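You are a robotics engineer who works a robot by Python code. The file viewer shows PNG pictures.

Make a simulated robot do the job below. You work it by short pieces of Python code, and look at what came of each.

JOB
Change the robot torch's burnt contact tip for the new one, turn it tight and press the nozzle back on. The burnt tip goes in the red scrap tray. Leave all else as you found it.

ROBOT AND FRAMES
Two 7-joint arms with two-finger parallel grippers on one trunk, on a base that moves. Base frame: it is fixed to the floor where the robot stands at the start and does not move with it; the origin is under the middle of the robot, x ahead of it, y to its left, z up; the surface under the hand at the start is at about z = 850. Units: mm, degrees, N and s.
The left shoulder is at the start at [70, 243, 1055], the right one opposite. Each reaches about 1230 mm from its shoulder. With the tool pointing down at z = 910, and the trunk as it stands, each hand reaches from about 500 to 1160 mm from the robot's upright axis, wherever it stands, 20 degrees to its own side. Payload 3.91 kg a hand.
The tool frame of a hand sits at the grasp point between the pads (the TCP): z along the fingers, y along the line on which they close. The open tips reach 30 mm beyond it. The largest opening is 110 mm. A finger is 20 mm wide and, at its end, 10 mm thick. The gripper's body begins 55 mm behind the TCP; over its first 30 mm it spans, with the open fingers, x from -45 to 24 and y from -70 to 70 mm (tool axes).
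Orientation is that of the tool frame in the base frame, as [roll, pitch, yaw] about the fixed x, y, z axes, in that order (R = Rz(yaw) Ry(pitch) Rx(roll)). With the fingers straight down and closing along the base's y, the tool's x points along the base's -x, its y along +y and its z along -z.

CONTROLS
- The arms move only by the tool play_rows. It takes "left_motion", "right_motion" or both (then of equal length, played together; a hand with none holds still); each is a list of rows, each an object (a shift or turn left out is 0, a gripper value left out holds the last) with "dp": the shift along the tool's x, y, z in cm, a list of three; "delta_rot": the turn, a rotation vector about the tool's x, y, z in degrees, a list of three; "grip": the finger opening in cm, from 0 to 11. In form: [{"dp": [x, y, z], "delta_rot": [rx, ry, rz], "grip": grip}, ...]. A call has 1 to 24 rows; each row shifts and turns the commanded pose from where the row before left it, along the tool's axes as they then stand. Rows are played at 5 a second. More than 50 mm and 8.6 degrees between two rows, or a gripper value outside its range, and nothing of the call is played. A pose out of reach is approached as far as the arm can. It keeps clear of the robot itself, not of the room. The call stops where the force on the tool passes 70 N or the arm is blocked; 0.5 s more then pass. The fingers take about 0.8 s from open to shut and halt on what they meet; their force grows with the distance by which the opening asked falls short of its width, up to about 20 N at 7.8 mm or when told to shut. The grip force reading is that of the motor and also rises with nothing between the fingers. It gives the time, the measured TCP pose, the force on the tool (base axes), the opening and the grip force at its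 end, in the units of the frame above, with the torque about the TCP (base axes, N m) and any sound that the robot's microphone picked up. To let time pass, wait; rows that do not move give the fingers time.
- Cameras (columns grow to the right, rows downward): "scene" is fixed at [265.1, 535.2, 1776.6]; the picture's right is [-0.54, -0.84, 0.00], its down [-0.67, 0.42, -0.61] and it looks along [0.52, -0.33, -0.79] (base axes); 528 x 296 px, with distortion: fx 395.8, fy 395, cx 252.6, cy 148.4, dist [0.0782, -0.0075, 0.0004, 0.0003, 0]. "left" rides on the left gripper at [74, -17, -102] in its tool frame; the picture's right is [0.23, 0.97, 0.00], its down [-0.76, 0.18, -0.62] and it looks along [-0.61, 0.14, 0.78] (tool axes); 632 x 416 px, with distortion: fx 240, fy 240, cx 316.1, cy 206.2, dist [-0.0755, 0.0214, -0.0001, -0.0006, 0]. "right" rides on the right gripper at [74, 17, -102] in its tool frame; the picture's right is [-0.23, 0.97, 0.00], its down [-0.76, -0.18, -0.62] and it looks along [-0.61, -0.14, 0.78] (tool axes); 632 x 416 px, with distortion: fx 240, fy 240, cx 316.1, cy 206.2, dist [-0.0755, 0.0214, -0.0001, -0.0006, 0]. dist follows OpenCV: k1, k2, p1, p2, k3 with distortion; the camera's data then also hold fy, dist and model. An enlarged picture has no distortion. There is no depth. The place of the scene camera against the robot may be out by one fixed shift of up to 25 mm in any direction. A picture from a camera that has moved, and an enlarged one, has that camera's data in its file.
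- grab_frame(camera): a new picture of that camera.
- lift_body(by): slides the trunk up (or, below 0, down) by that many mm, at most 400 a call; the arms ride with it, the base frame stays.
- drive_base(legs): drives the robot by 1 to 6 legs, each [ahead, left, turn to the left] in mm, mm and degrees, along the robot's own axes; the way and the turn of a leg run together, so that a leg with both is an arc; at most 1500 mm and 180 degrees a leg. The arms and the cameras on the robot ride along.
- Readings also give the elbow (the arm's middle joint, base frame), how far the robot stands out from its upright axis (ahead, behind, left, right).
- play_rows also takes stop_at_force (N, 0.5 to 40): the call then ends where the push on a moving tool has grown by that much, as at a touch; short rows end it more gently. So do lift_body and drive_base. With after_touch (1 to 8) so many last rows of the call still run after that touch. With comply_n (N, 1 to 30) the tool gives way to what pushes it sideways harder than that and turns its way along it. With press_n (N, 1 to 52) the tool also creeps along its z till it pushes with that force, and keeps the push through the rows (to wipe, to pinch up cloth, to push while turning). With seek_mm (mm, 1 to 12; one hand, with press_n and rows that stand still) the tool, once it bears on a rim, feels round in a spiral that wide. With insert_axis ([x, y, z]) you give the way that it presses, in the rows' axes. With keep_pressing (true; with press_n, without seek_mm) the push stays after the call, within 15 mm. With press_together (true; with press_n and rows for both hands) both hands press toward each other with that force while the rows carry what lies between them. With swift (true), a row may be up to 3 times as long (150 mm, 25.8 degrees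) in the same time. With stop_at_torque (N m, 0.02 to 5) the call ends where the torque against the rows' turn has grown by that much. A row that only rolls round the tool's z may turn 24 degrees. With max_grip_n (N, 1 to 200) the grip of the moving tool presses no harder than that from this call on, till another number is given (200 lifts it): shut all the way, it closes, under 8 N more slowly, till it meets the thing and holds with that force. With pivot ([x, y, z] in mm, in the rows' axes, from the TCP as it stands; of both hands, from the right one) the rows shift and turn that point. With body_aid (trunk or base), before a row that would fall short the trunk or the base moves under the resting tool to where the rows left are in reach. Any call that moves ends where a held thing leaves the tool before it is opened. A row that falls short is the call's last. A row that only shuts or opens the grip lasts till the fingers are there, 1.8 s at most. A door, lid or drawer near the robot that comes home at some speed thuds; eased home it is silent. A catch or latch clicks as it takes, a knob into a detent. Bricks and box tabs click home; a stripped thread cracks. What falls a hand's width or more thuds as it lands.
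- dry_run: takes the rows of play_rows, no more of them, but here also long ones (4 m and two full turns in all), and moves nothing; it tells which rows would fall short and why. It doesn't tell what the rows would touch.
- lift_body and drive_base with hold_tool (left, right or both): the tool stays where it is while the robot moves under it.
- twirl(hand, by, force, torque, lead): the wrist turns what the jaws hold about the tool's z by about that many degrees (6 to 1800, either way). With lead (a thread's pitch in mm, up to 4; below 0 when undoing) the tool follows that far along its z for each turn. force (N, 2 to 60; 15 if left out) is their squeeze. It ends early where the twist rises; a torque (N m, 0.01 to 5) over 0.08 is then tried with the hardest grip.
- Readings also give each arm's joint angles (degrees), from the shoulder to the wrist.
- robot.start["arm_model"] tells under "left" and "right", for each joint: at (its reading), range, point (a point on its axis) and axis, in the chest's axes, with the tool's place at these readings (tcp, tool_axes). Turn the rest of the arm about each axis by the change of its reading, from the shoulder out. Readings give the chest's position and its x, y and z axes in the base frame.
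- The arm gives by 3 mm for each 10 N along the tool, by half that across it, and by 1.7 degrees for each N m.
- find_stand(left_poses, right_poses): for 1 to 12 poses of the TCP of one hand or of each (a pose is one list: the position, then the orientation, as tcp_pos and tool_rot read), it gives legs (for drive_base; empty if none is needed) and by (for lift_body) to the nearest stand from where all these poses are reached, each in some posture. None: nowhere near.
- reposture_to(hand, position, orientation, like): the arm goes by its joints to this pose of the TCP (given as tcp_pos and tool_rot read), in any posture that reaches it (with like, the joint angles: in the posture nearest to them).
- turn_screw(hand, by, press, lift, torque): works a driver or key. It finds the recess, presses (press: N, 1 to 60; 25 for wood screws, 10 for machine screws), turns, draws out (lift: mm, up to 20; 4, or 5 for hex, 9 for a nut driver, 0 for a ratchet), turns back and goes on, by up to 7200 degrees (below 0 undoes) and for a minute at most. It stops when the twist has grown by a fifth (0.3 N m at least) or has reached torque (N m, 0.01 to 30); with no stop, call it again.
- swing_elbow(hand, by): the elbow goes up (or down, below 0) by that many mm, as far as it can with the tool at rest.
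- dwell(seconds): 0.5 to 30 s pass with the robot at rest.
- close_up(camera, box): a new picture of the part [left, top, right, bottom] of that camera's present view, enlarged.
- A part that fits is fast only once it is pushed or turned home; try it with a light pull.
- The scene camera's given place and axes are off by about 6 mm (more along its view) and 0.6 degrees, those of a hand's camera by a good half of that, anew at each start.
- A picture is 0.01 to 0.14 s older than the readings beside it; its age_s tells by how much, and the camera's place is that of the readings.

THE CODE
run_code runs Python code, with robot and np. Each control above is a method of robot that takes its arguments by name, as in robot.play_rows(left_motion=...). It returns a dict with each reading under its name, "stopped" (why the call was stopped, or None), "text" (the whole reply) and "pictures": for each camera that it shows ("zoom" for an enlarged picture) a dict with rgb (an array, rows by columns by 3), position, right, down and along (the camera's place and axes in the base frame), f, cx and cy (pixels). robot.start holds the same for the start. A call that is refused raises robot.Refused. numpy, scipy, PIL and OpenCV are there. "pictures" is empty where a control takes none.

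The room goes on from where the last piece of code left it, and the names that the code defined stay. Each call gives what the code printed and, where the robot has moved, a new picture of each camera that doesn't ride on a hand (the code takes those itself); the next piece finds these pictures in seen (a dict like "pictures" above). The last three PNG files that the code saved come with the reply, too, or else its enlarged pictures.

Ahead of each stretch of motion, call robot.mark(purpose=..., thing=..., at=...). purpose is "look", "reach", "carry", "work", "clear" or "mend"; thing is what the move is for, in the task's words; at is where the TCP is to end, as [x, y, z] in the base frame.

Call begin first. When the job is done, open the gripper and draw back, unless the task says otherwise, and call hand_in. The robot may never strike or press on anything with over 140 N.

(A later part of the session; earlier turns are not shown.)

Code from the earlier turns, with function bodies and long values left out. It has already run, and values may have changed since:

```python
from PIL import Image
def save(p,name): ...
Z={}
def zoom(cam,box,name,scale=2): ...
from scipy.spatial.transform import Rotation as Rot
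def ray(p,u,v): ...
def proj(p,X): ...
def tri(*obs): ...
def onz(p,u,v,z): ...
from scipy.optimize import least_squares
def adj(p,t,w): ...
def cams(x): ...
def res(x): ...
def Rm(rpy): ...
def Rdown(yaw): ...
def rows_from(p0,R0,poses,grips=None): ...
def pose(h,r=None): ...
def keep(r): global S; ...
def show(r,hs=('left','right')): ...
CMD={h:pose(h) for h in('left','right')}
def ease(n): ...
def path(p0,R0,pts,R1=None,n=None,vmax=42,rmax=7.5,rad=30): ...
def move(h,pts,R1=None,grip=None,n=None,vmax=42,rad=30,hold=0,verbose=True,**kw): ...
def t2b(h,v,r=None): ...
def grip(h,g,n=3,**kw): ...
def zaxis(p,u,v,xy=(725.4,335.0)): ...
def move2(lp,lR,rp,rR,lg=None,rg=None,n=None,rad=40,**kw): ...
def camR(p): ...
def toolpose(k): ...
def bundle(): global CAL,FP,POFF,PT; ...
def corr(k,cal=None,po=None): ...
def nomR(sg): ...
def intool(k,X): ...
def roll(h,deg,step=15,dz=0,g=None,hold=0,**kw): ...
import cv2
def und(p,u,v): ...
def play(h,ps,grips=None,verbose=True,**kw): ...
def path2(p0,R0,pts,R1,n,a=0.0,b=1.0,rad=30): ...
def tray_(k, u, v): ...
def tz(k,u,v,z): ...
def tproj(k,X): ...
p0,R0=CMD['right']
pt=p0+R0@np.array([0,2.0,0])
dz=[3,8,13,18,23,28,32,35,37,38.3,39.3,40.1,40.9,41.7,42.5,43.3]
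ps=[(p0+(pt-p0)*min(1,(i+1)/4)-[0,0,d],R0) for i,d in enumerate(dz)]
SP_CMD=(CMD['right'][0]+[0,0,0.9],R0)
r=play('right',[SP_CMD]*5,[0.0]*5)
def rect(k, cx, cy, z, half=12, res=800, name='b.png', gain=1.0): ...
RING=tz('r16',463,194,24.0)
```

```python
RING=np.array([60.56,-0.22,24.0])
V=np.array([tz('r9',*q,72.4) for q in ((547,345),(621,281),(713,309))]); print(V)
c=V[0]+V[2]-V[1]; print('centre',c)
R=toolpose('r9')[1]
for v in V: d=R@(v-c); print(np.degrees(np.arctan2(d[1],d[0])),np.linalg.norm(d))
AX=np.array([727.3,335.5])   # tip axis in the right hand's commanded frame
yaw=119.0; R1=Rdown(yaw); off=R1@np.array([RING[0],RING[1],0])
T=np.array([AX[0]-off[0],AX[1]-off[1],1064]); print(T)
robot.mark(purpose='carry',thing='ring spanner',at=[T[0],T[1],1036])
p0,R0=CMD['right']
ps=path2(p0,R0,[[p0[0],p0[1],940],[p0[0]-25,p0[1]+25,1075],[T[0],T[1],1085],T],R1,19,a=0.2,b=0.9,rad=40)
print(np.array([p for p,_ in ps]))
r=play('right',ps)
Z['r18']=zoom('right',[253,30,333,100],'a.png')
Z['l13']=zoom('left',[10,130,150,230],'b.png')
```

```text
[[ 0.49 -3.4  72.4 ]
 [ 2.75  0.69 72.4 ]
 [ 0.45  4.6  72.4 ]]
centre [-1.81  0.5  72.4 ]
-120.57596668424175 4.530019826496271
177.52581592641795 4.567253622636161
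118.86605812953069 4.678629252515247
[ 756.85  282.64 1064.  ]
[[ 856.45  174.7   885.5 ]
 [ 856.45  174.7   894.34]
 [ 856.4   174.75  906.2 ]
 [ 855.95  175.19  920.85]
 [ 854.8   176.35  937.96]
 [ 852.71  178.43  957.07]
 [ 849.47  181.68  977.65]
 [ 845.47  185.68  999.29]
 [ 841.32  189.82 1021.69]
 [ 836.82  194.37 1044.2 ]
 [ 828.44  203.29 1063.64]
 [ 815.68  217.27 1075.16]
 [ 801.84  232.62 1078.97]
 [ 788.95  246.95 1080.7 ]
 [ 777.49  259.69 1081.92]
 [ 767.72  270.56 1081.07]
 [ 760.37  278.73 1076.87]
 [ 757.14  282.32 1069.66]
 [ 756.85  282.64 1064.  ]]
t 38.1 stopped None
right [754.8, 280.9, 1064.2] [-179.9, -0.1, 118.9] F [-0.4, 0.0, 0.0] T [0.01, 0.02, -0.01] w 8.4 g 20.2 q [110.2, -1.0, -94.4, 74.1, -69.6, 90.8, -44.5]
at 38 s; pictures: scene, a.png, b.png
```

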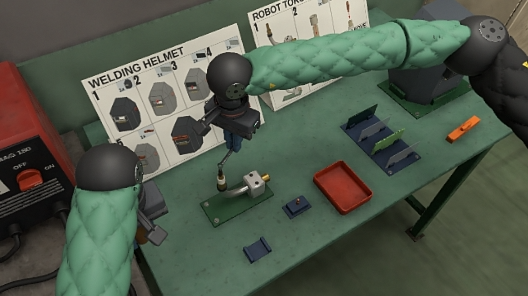

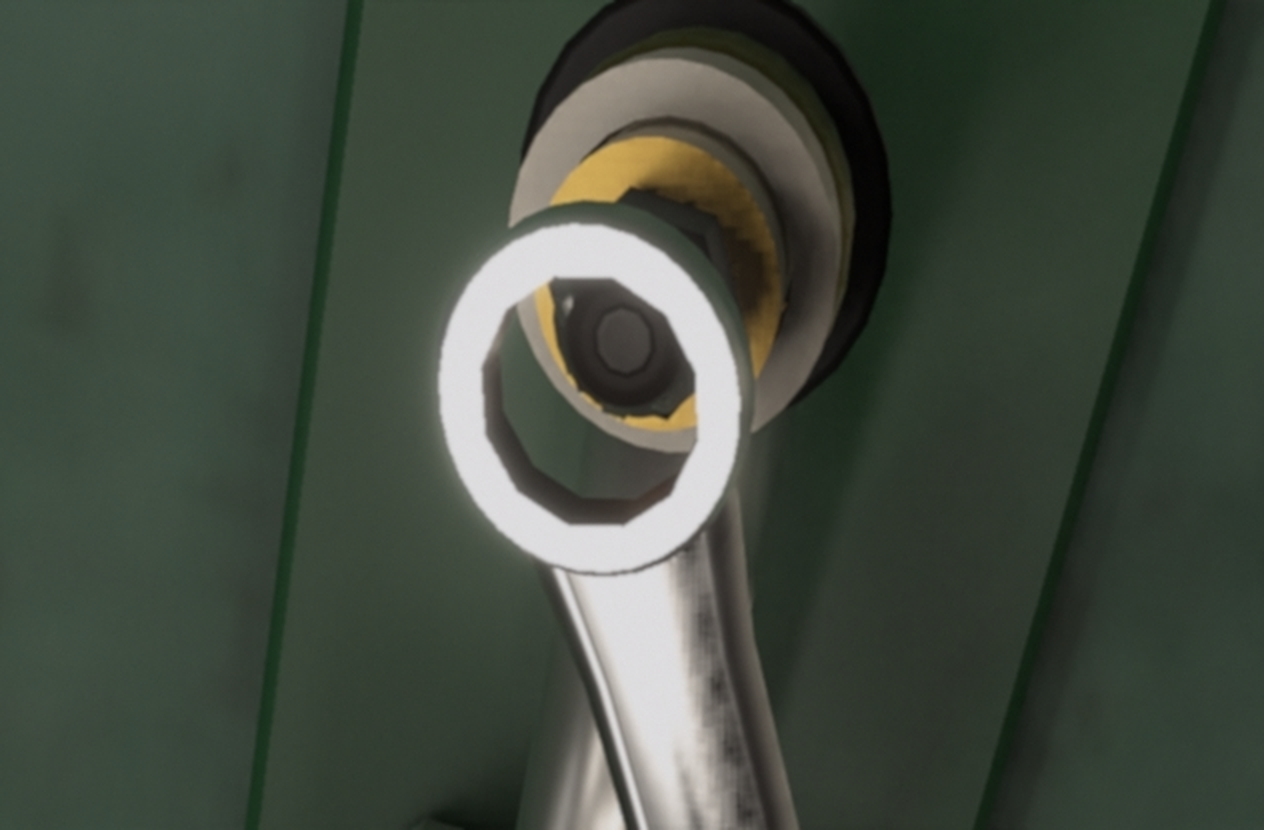

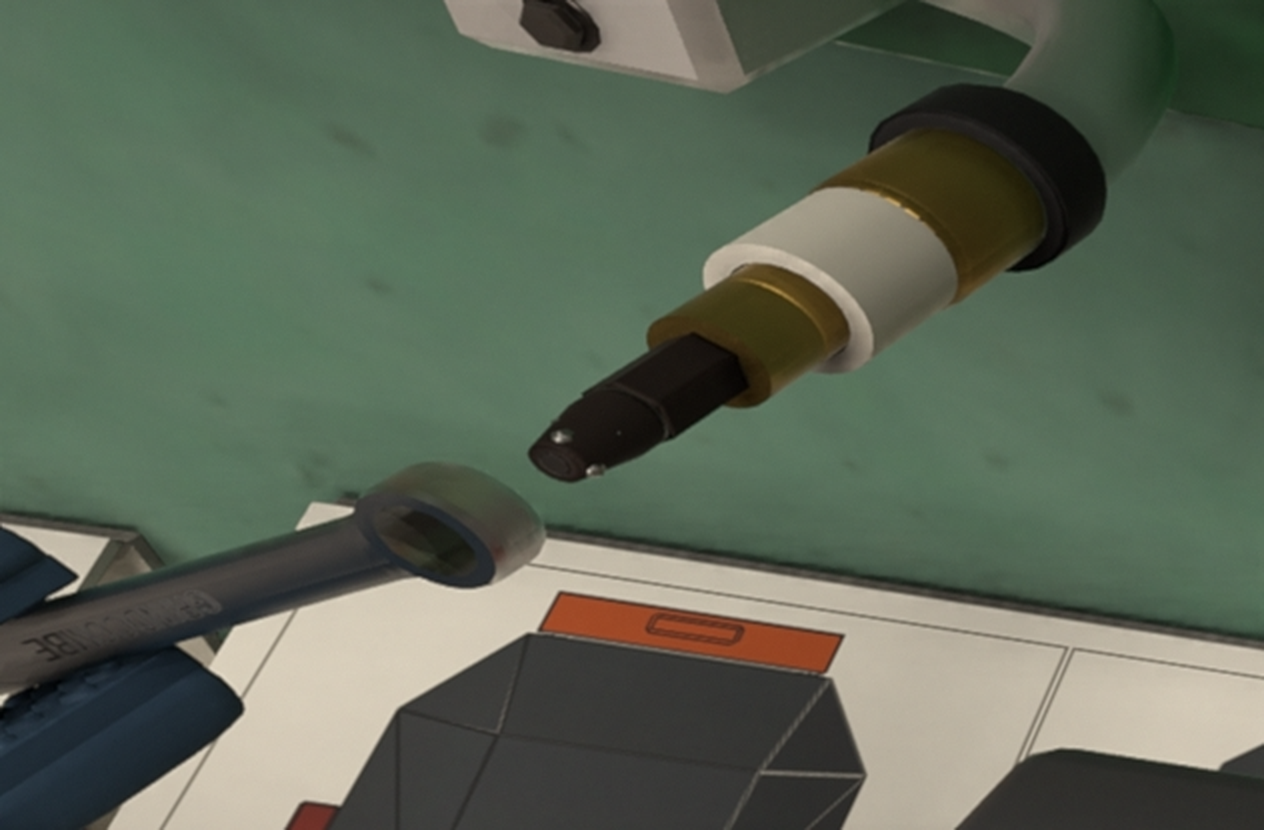

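```python
cl=corr('l10')
zr=zaxis(cl,424-1,540,PT['tiptop'][:2]); zt=zaxis(cl,555,461,PT['tiptop'][:2]); print(zr,zt)
rg=tz('r18',591,401,24.0); dzt=zr[2]-zt[2]
tp=tz('r18',624,340,24.0+dzt); print(rg,tp,tp-rg)
print('holder',tz('r18',659,283,24+dzt+22))
rect('r18',rg[0],rg[1],24+dzt+22,half=12);
```

```text
[ 726.13  334.71 1040.48] [ 726.55  335.06 1024.68]
[60.65 -0.12 24.  ] [61.12  0.18 39.8 ] [ 0.48  0.3  15.8 ]
holder [61.36  0.39 61.8 ]
at 38 s; pictures: b.png
```

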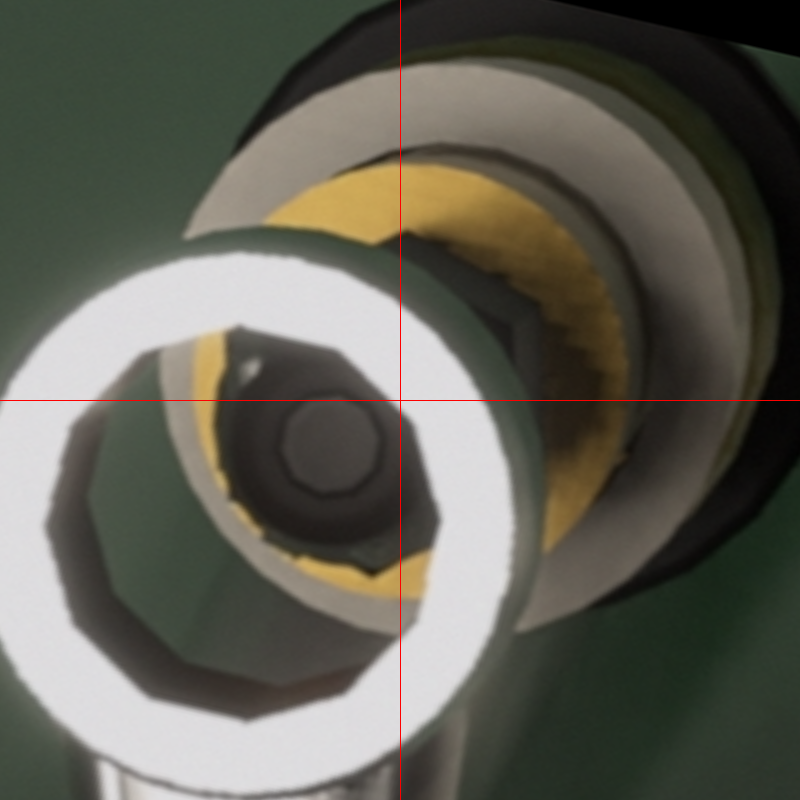

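```python
p0,R0=CMD['right']
r=move('right',[p0+R0@np.array([0.55,0.35,6]),p0+R0@np.array([0.55,0.35,17.5])],n=6,rad=2,stop_at_force=4)
Z['r19']=zoom('right',[253,30,333,100],'a.png')
Z['l14']=zoom('left',[50,150,120,200],'b.png')
```

```text
t 39.6 stopped None
right [757.0, 282.4, 1047.1] [-179.9, 0.0, 119.0] F [0.6, 0.1, -0.1] T [-0.01, 0.0, 0.01] w 8.4 g 19.8 q [109.2, -0.9, -95.0, 74.8, -70.4, 89.8, -44.1]
at 40 s; pictures: scene, a.png, b.png
```

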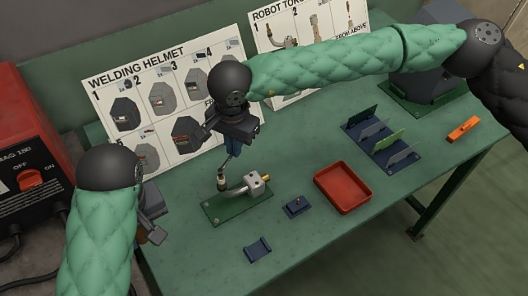

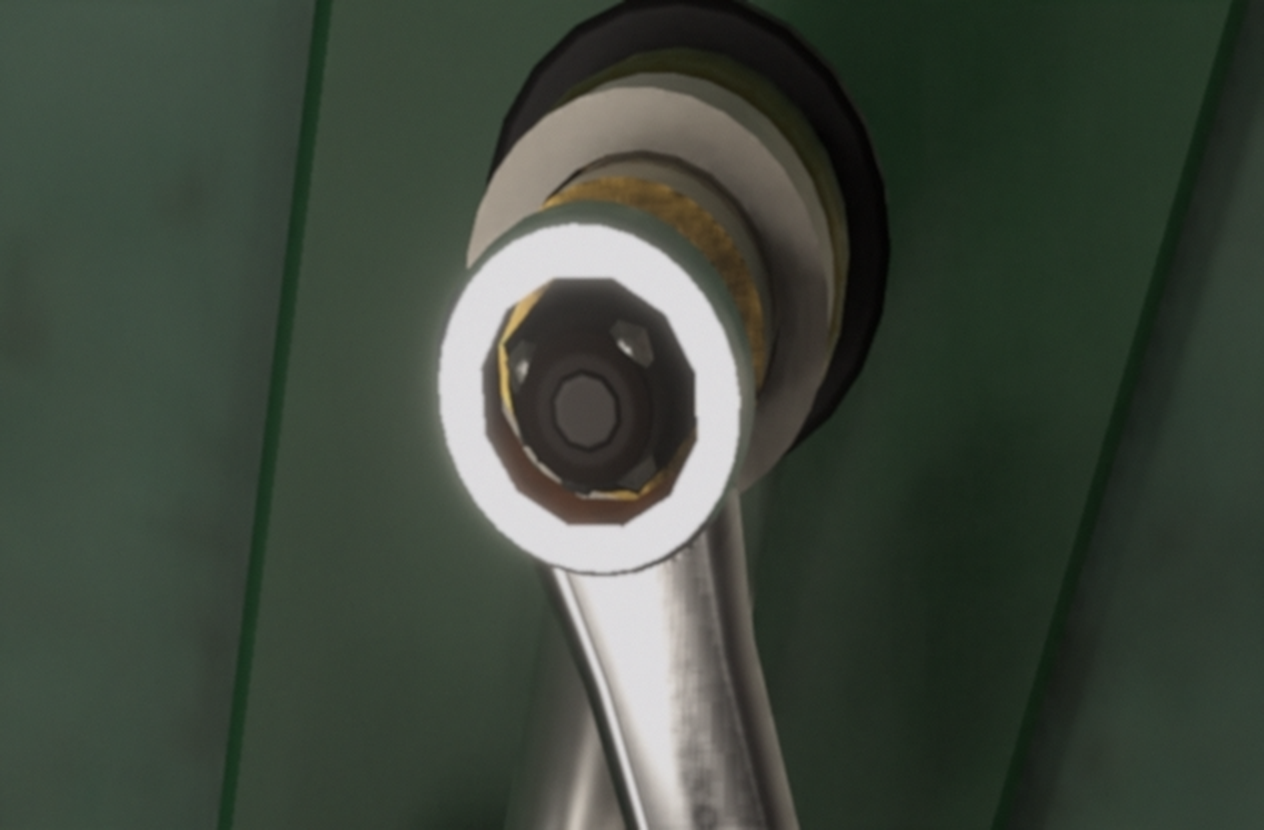

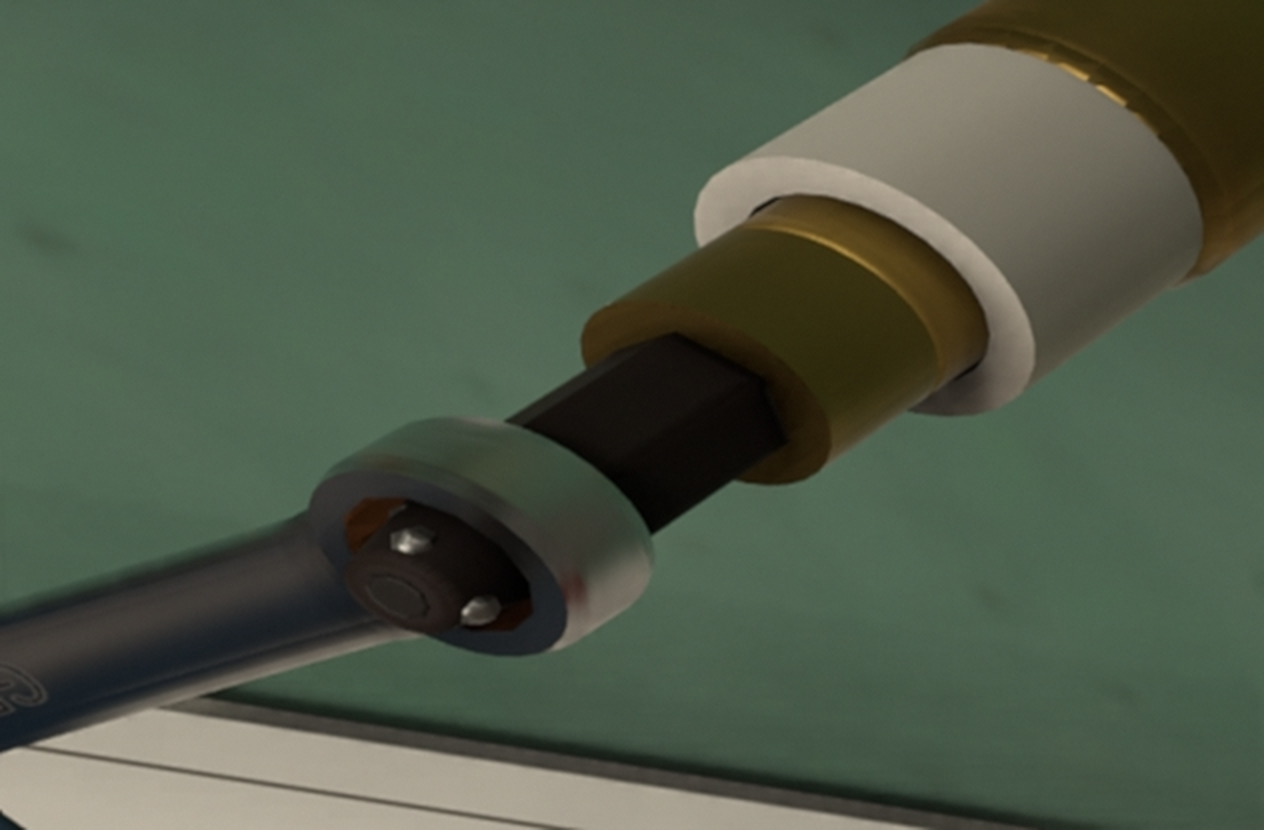

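```python
print(tz('r19',585,410,21.8)-tz('r19',591,401,24))
p0,R0=CMD['right']
ps=[(p0+R0@np.array([0,0,d]),R0) for d in (1,2,3,4,5.5,7.5,9.5,11)]
r=play('right',ps,stop_at_force=2.5)
Z['r20']=zoom('right',[253,30,333,100],'a.png')
Z['l15']=zoom('left',[50,150,120,200],'b.png')
```

```text
[-0.04 -0.07 -2.2 ]
t 40.7 stopped stopped in row 3 (right hand): the force on the tool changed by as much as was asked; the commanded pose now lies on the row's line, as far along as the tool got
right [756.6, 282.5, 1047.1] [-179.9, 0.0, 118.9] F [1.5, -0.5, -0.3] T [-0.05, -0.06, -0.05] w 8.4 g 19.7 q [109.3, -0.9, -95.0, 74.9, -70.4, 89.8, -43.9]
at 41 s; pictures: scene, a.png, b.png
```

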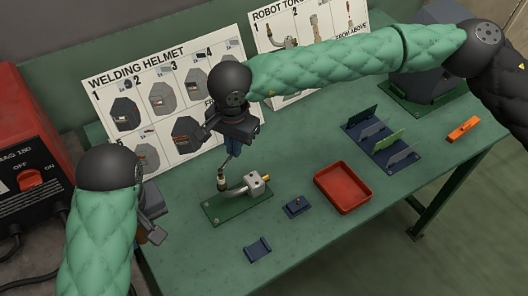

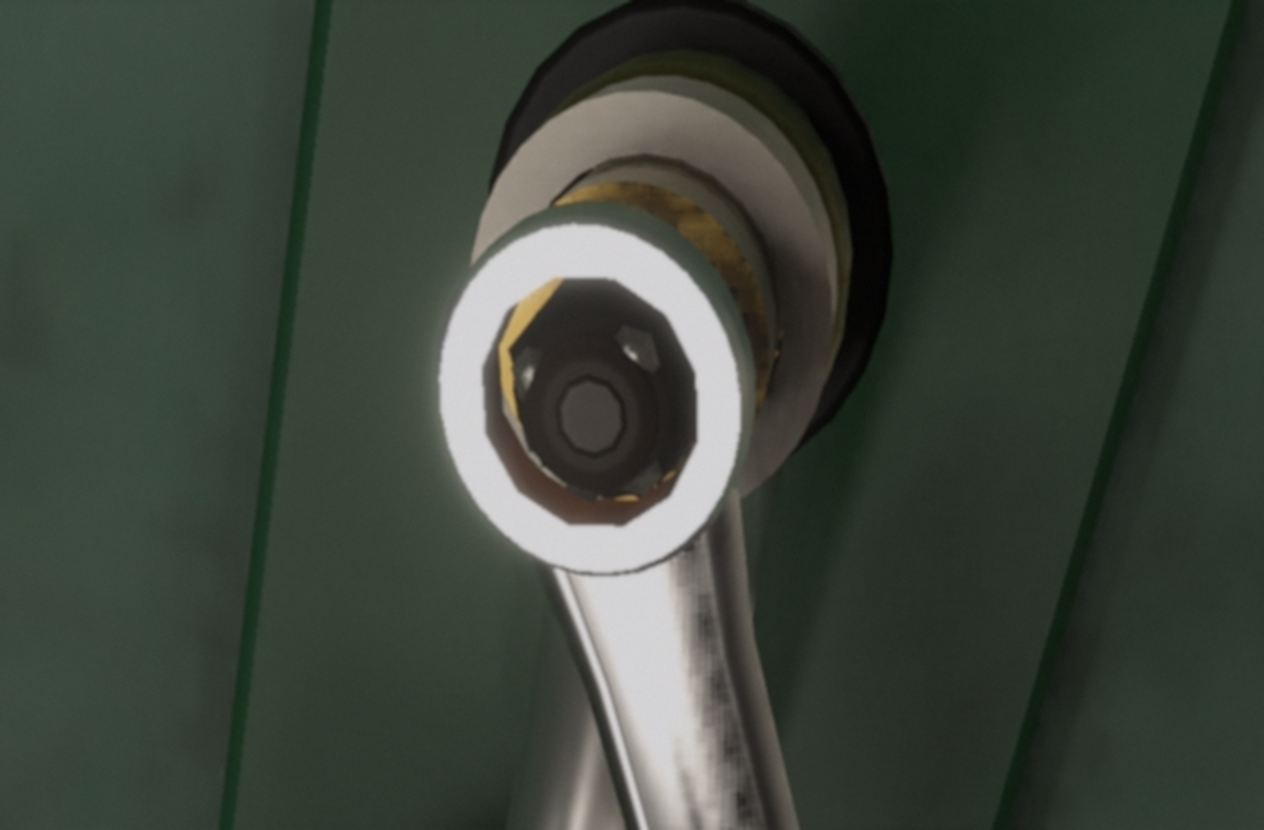

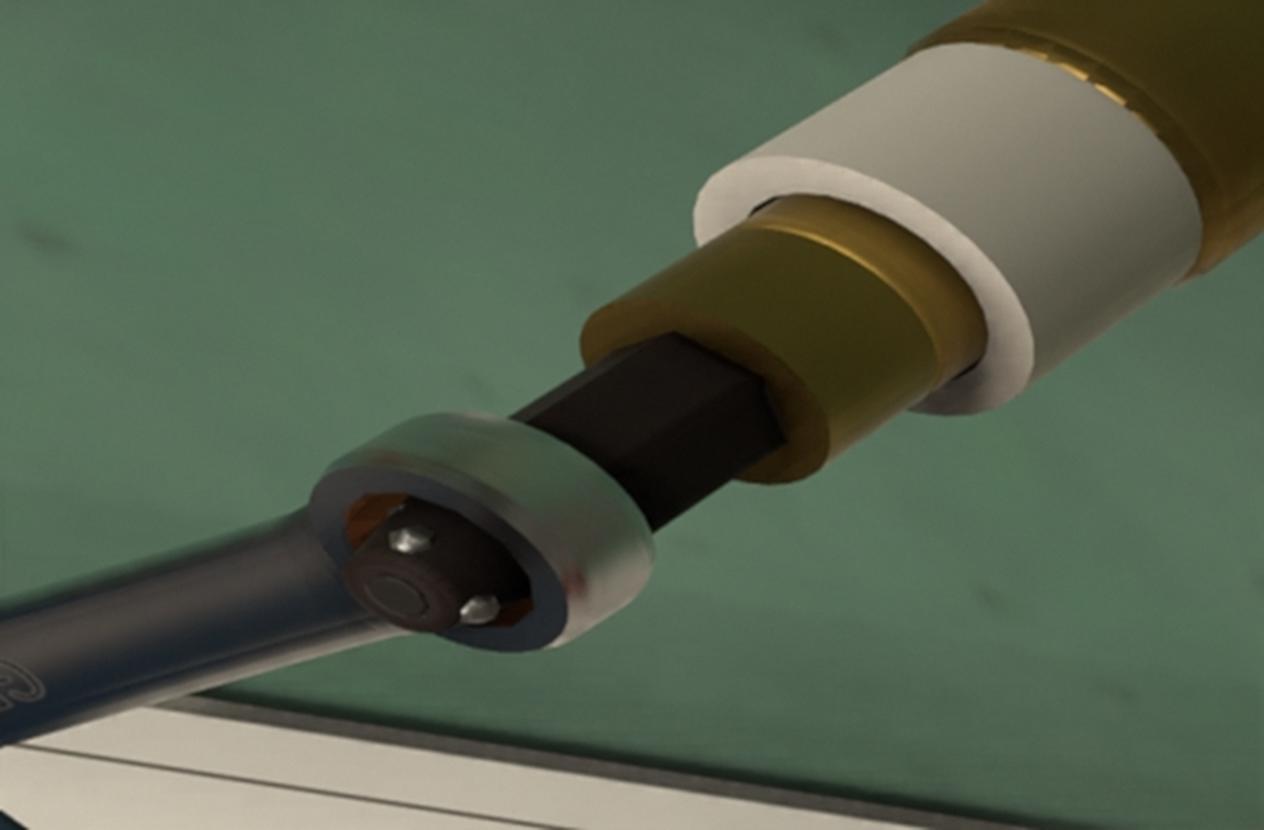

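```python
print(tz('r20',591,415,21.6)-tz('r20',591,401,24))
CMD['right']=(p0+R0@np.array([0,0,0.5]),R0)
p0,R0=CMD['right']
ps=[(p0+R0@np.array([-0.15,0.15,d]),R0) for d in (0.5,1.2,2.0,2.8,3.6,3.6,3.6)]
r=play('right',ps,stop_at_force=7); print(r.get('right_mean force'))
Z['r21']=zoom('right',[253,30,333,100],'a.png')
Z['l16']=zoom('left',[50,150,120,200],'b.png')
```

```text
[-0.24  0.15 -2.4 ]
t 42.2 stopped None
right [755.7, 282.6, 1043.0] [-179.9, -0.1, 119.1] F [1.2, 0.1, 1.4] T [0.1, 0.03, 0.01] w 8.4 g 20.1 q [109.0, -0.8, -95.0, 75.0, -70.5, 89.6, -44.0]
[0.11, 0.18, 1.12]
at 42 s; pictures: scene, a.png, b.png
```

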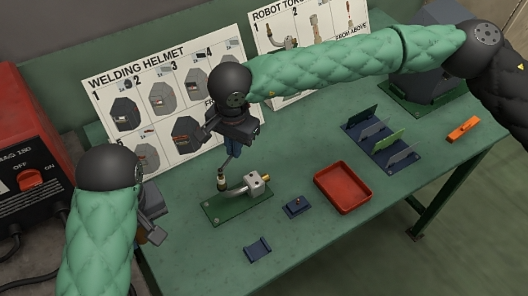

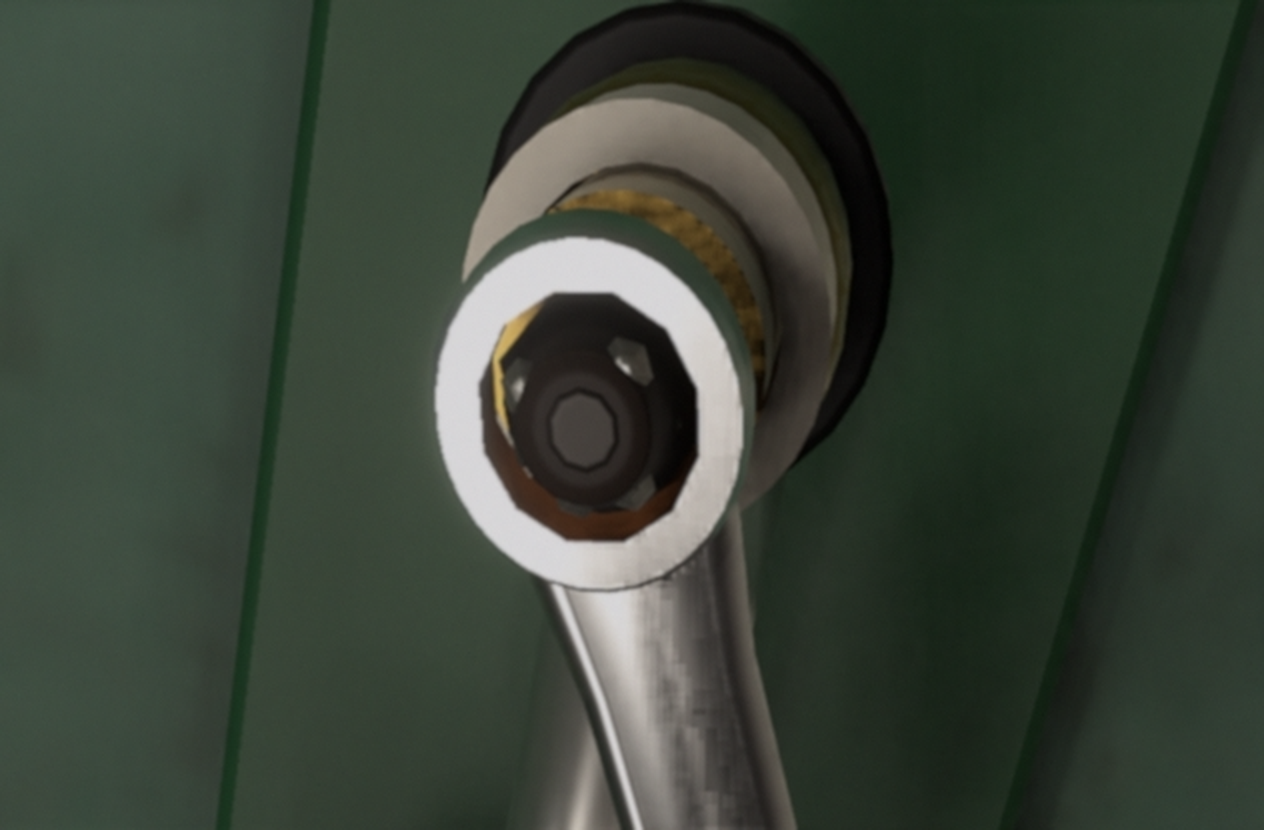

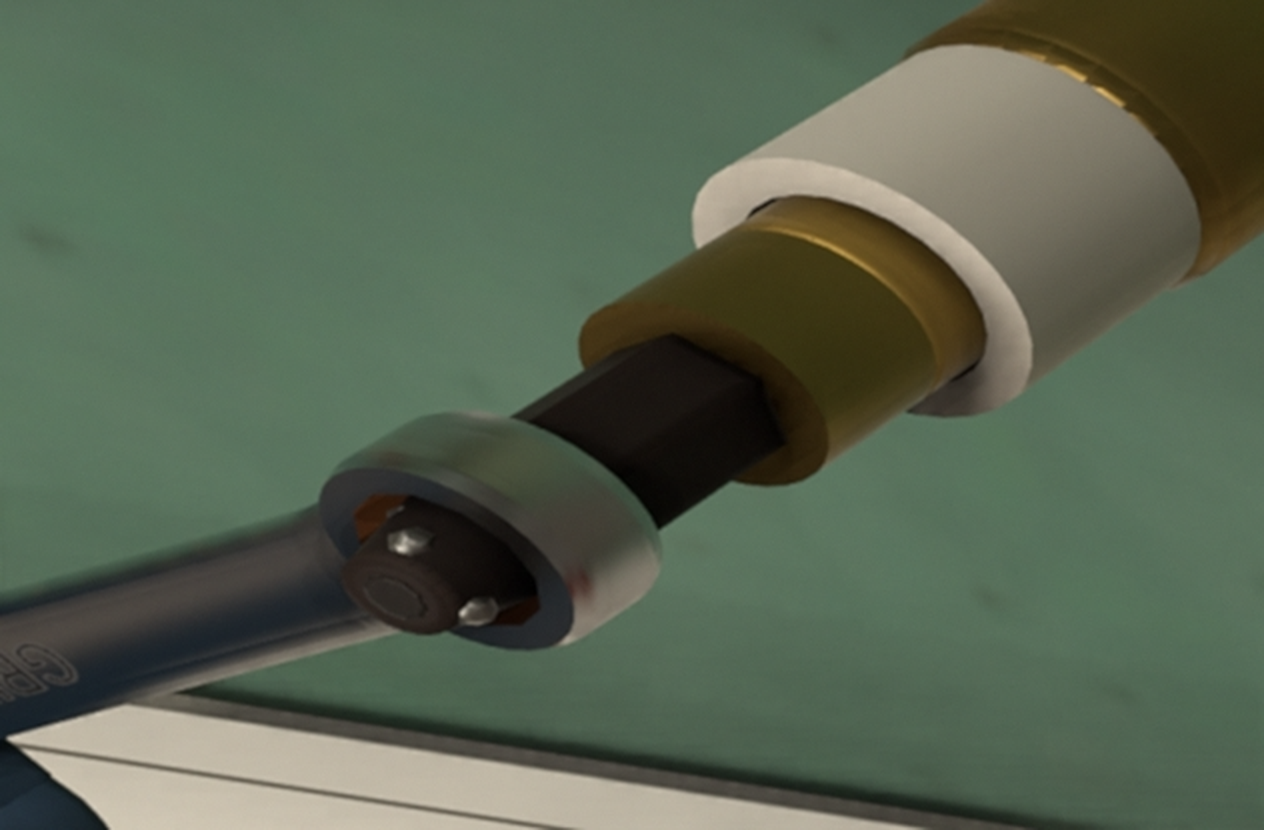

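```python
def pitched(th,v=None):
    v=np.array([60.65,-0.12,24.0]) if v is None else v
    c=np.array([0,0,27.5]); return c+Rot.from_euler('y',th,degrees=True).as_matrix()@(v-c)
for th in (0,1,2,3,4): print(th,pitched(th),tproj('r21',pitched(th)))
cl=corr('l16',po={})
for k,q in (('l14',(438,562)),('l15',(439,558)),('l16',(446,557))):
    print(k,zaxis(corr(k,po={}),*q,PT['tiptop'][:2]),zaxis(corr(k,po={}),394,597,PT['tiptop'][:2]))
print(tz('r21',582,429,18.0),tz('r21',589,417,21.3))
```

```text
0 [60.65 -0.12 24.  ] [591.07 400.95]
1 [60.58 -0.12 22.94] [589.33 406.44]
2 [60.49 -0.12 21.89] [587.7  412.51]
3 [60.38 -0.12 20.83] [586.18 419.17]
4 [60.26 -0.12 19.78] [584.77 426.43]
l14 [ 726.38  334.92 1021.32] [ 726.57  335.08 1024.57]
l15 [ 726.27  334.83 1021.08] [ 726.56  335.07 1024.56]
l16 [ 726.4   334.93 1020.64] [ 726.58  335.09 1024.42]
[60.38 -0.03 18.  ] [60.39 -0.04 21.3 ]
at 42 s; pictures: none, as the robot has not moved
```

```python
def Ry(a): return Rot.from_euler('y',a,degrees=True).as_matrix()
TH=2.7
def sp_pose(P,yaw,th=None,lev=None):
    th=TH if th is None else th; lev=th if lev is None else lev
    R=Rdown(yaw)@Ry(-lev); return (np.array(P)-R@pitched(th),R)
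p0,R0=CMD['right']; PR=p0+R0@pitched(TH); print(PR)
robot.mark(purpose='work',thing='burnt contact tip',at=list(sp_pose(PR,153)[0]))
n=17
ps=[sp_pose(PR-[0,0,0.8*min(1,(i+1)/n)],119+2*(i+1),TH,TH*min(1,(i+1)/3)) for i in range(n)]
r=play('right',ps,stop_at_force=5)
Z['r22']=zoom('right',[253,30,333,100],'a.png')
Z['l17']=zoom('left',[50,150,120,200],'b.png')
```

```text
[ 727.7   336.02 1021.25]
t 46.2 stopped None
right [779.3, 307.7, 1044.7] [-180.0, 2.8, 153.0] F [-1.9, 1.5, -0.4] T [0.02, 0.01, -0.05] w 8.4 g 20.3 q [107.5, -4.7, -93.3, 68.7, -75.2, 92.0, -80.0]
at 46 s; pictures: scene, a.png, b.png
```

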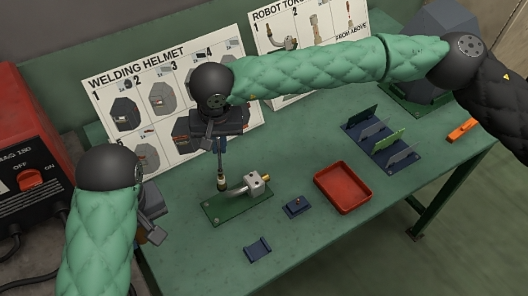

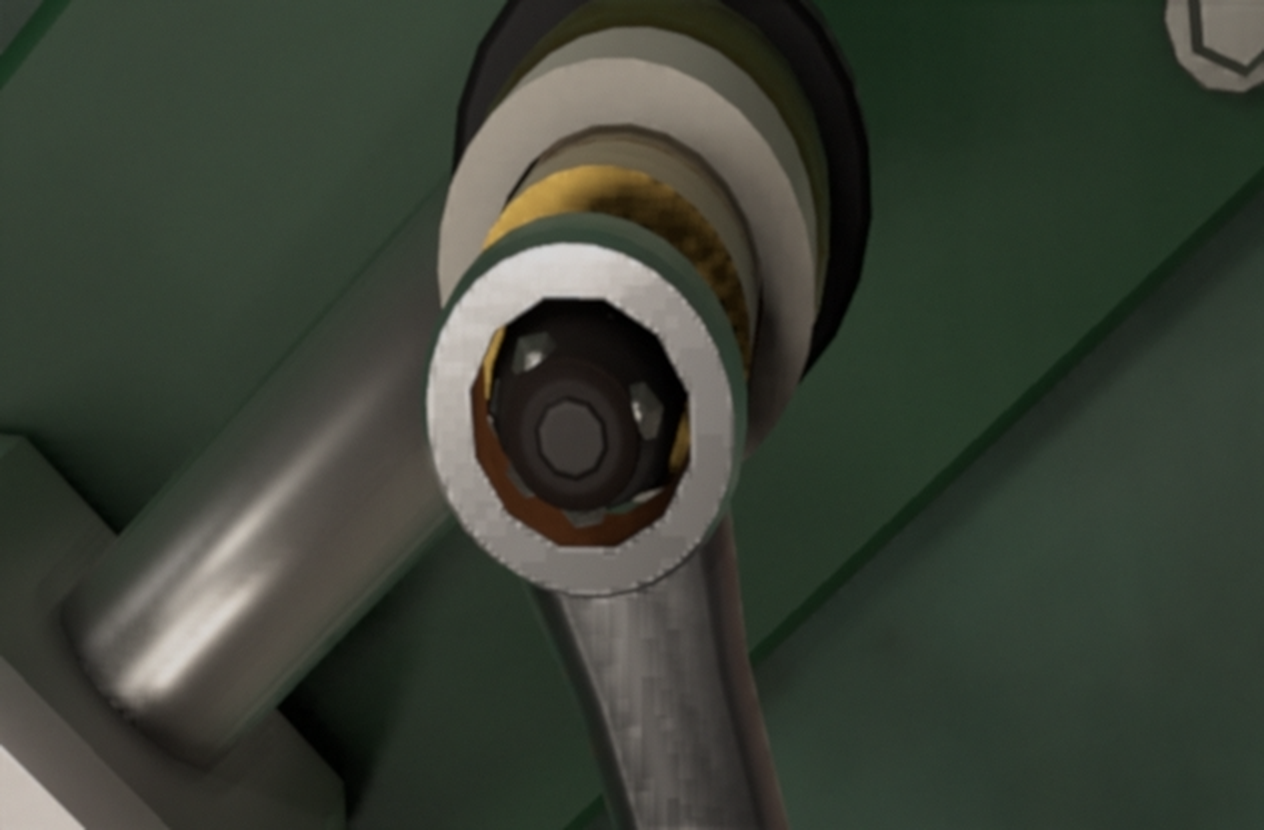

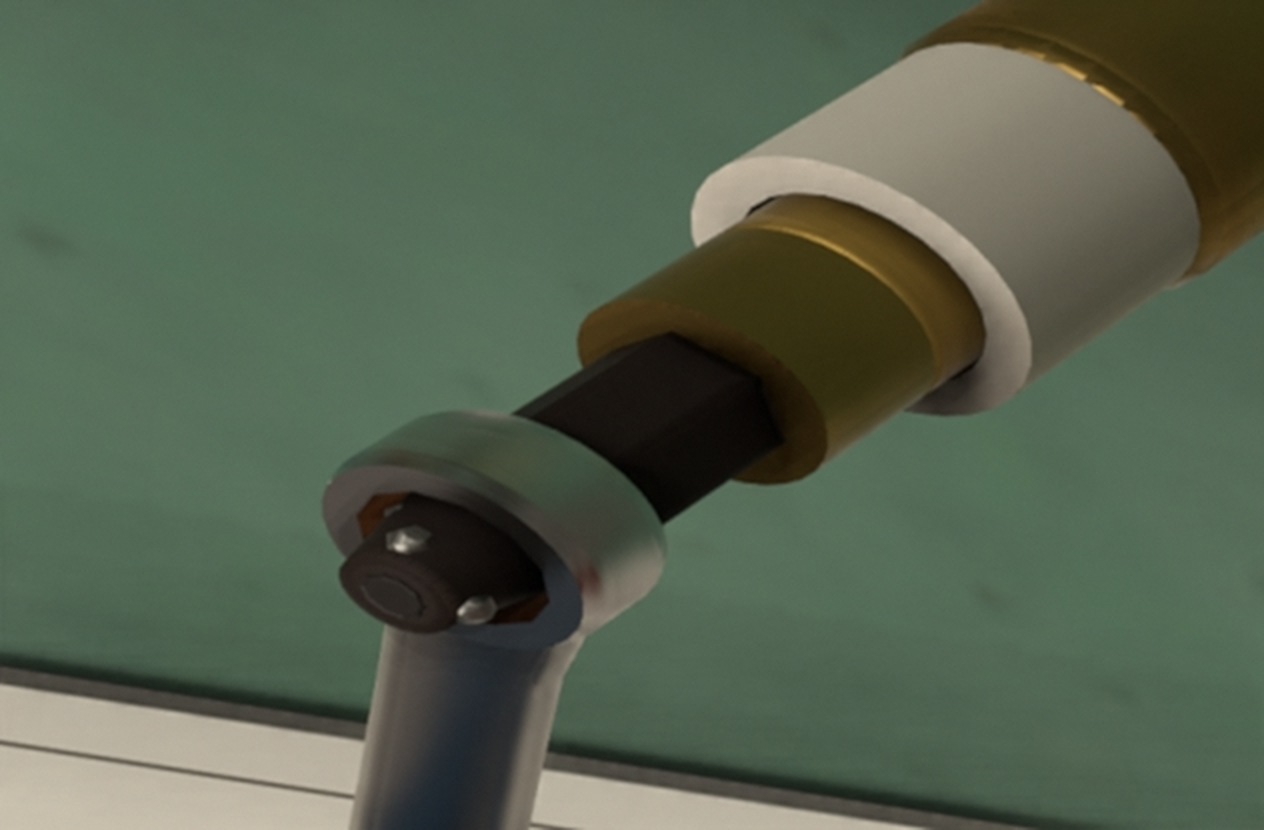

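```python
def ringstate(k,u,v):
    f=lambda x: tproj(k,pitched(x[0])+[0,x[1],0])-[u,v]
    return least_squares(f,[3,0]).x
print(ringstate('r22',581,422))
print(zaxis(corr('l17',po={}),452,555,PT['tiptop'][:2])-zaxis(corr('l17',po={}),390,595,PT['tiptop'][:2]))
p0,R0=CMD['right']; TH=3.0
PR=p0+R0@pitched(TH); ex=Rdown(153)[:,0]; ey=Rdown(153)[:,1]
PR2=PR+0.35*ex+0.1*ey
ps=[sp_pose(PR2-[0,0,d],153) for d in (0.2,0.7,1.3,2.0,2.0,2.0)]
r=play('right',ps,stop_at_force=7); print(r.get('right_mean force'))
Z['r23']=zoom('right',[253,30,333,100],'a.png')
Z['l18']=zoom('left',[50,150,120,200],'b.png')
```

```text
[ 3.29 -0.2 ]
[ 0.02  0.01 -4.14]
t 47.8 stopped None
right [779.4, 309.0, 1043.6] [-179.9, 2.8, 153.1] F [-1.7, -1.1, 0.2] T [0.0, 0.08, 0.06] w 8.4 g 19.7 q [107.4, -4.8, -93.4, 68.6, -75.2, 92.0, -80.1]
[-1.49, -0.25, 0.11]
at 48 s; pictures: scene, a.png, b.png
```

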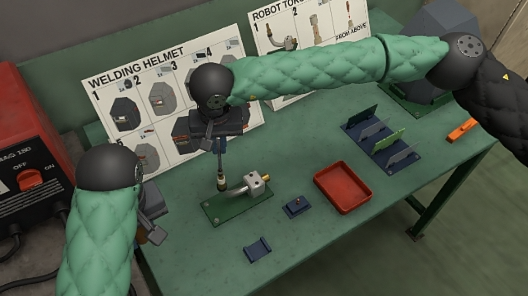

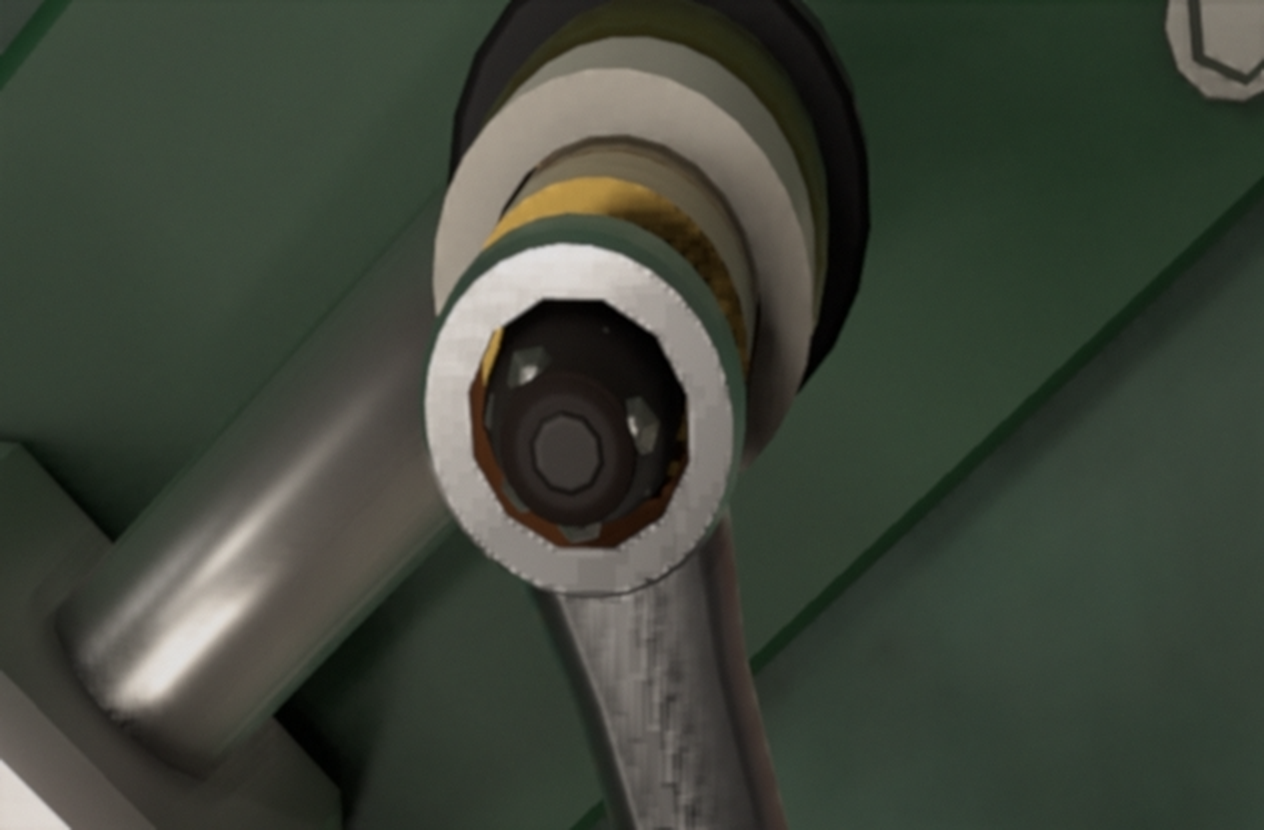

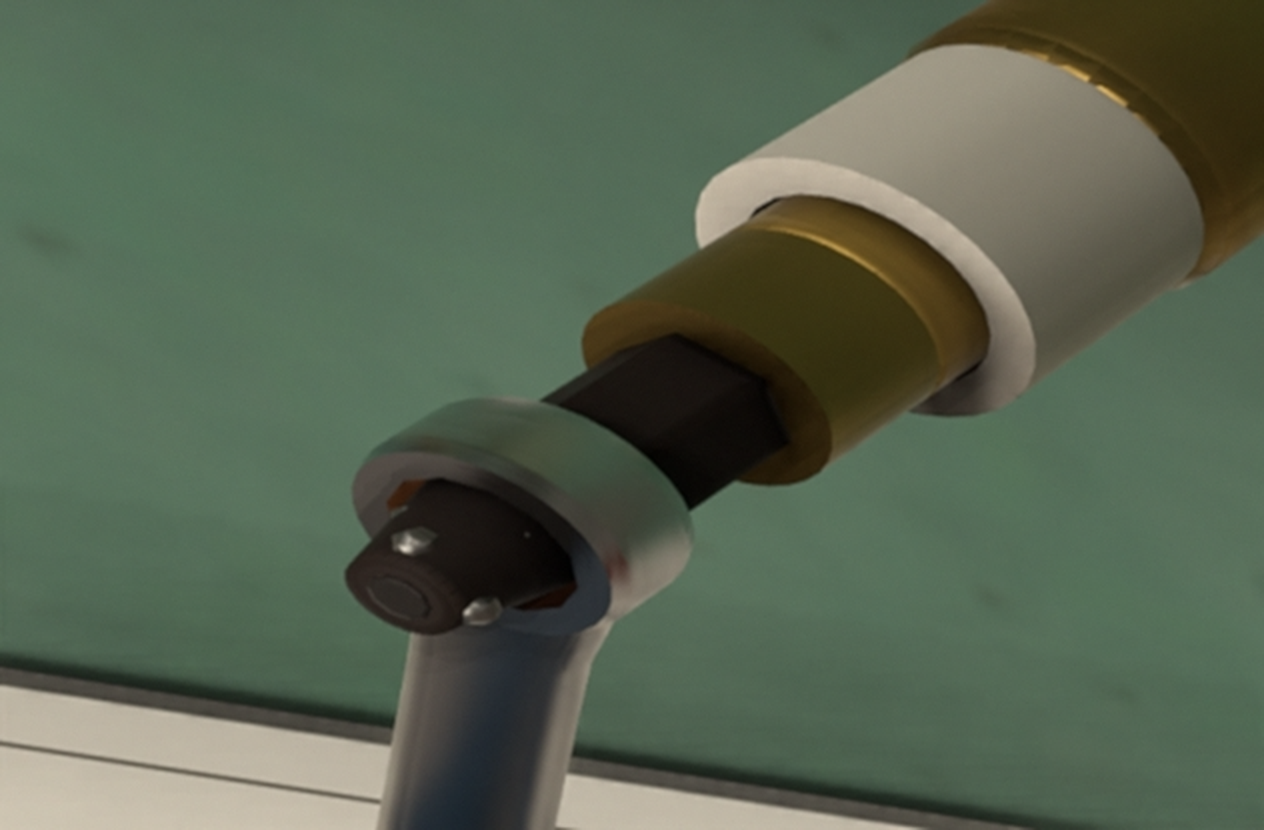

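```python
PR2=PR2-[0,0,2.0]+[-0.15,0,0]
ps=[sp_pose(PR2-[0,0,d],153) for d in (0.8,2,3.4,4.8,6,6.8,6.8,6.8)]
r=play('right',ps,stop_at_force=6); print(r.get('right_mean force'))
Z['r24']=zoom('right',[253,30,333,100],'a.png')
Z['l19']=zoom('left',[50,150,120,200],'b.png')
```

```text
t 49.5 stopped None
right [779.6, 308.9, 1038.0] [180.0, 2.9, 152.8] F [1.7, 0.1, -0.1] T [0.0, -0.04, 0.01] w 8.4 g 20.2 q [107.1, -4.6, -93.6, 69.2, -75.6, 91.5, -79.6]
[2.11, -0.64, 0.23]
at 50 s; pictures: scene, a.png, b.png
```

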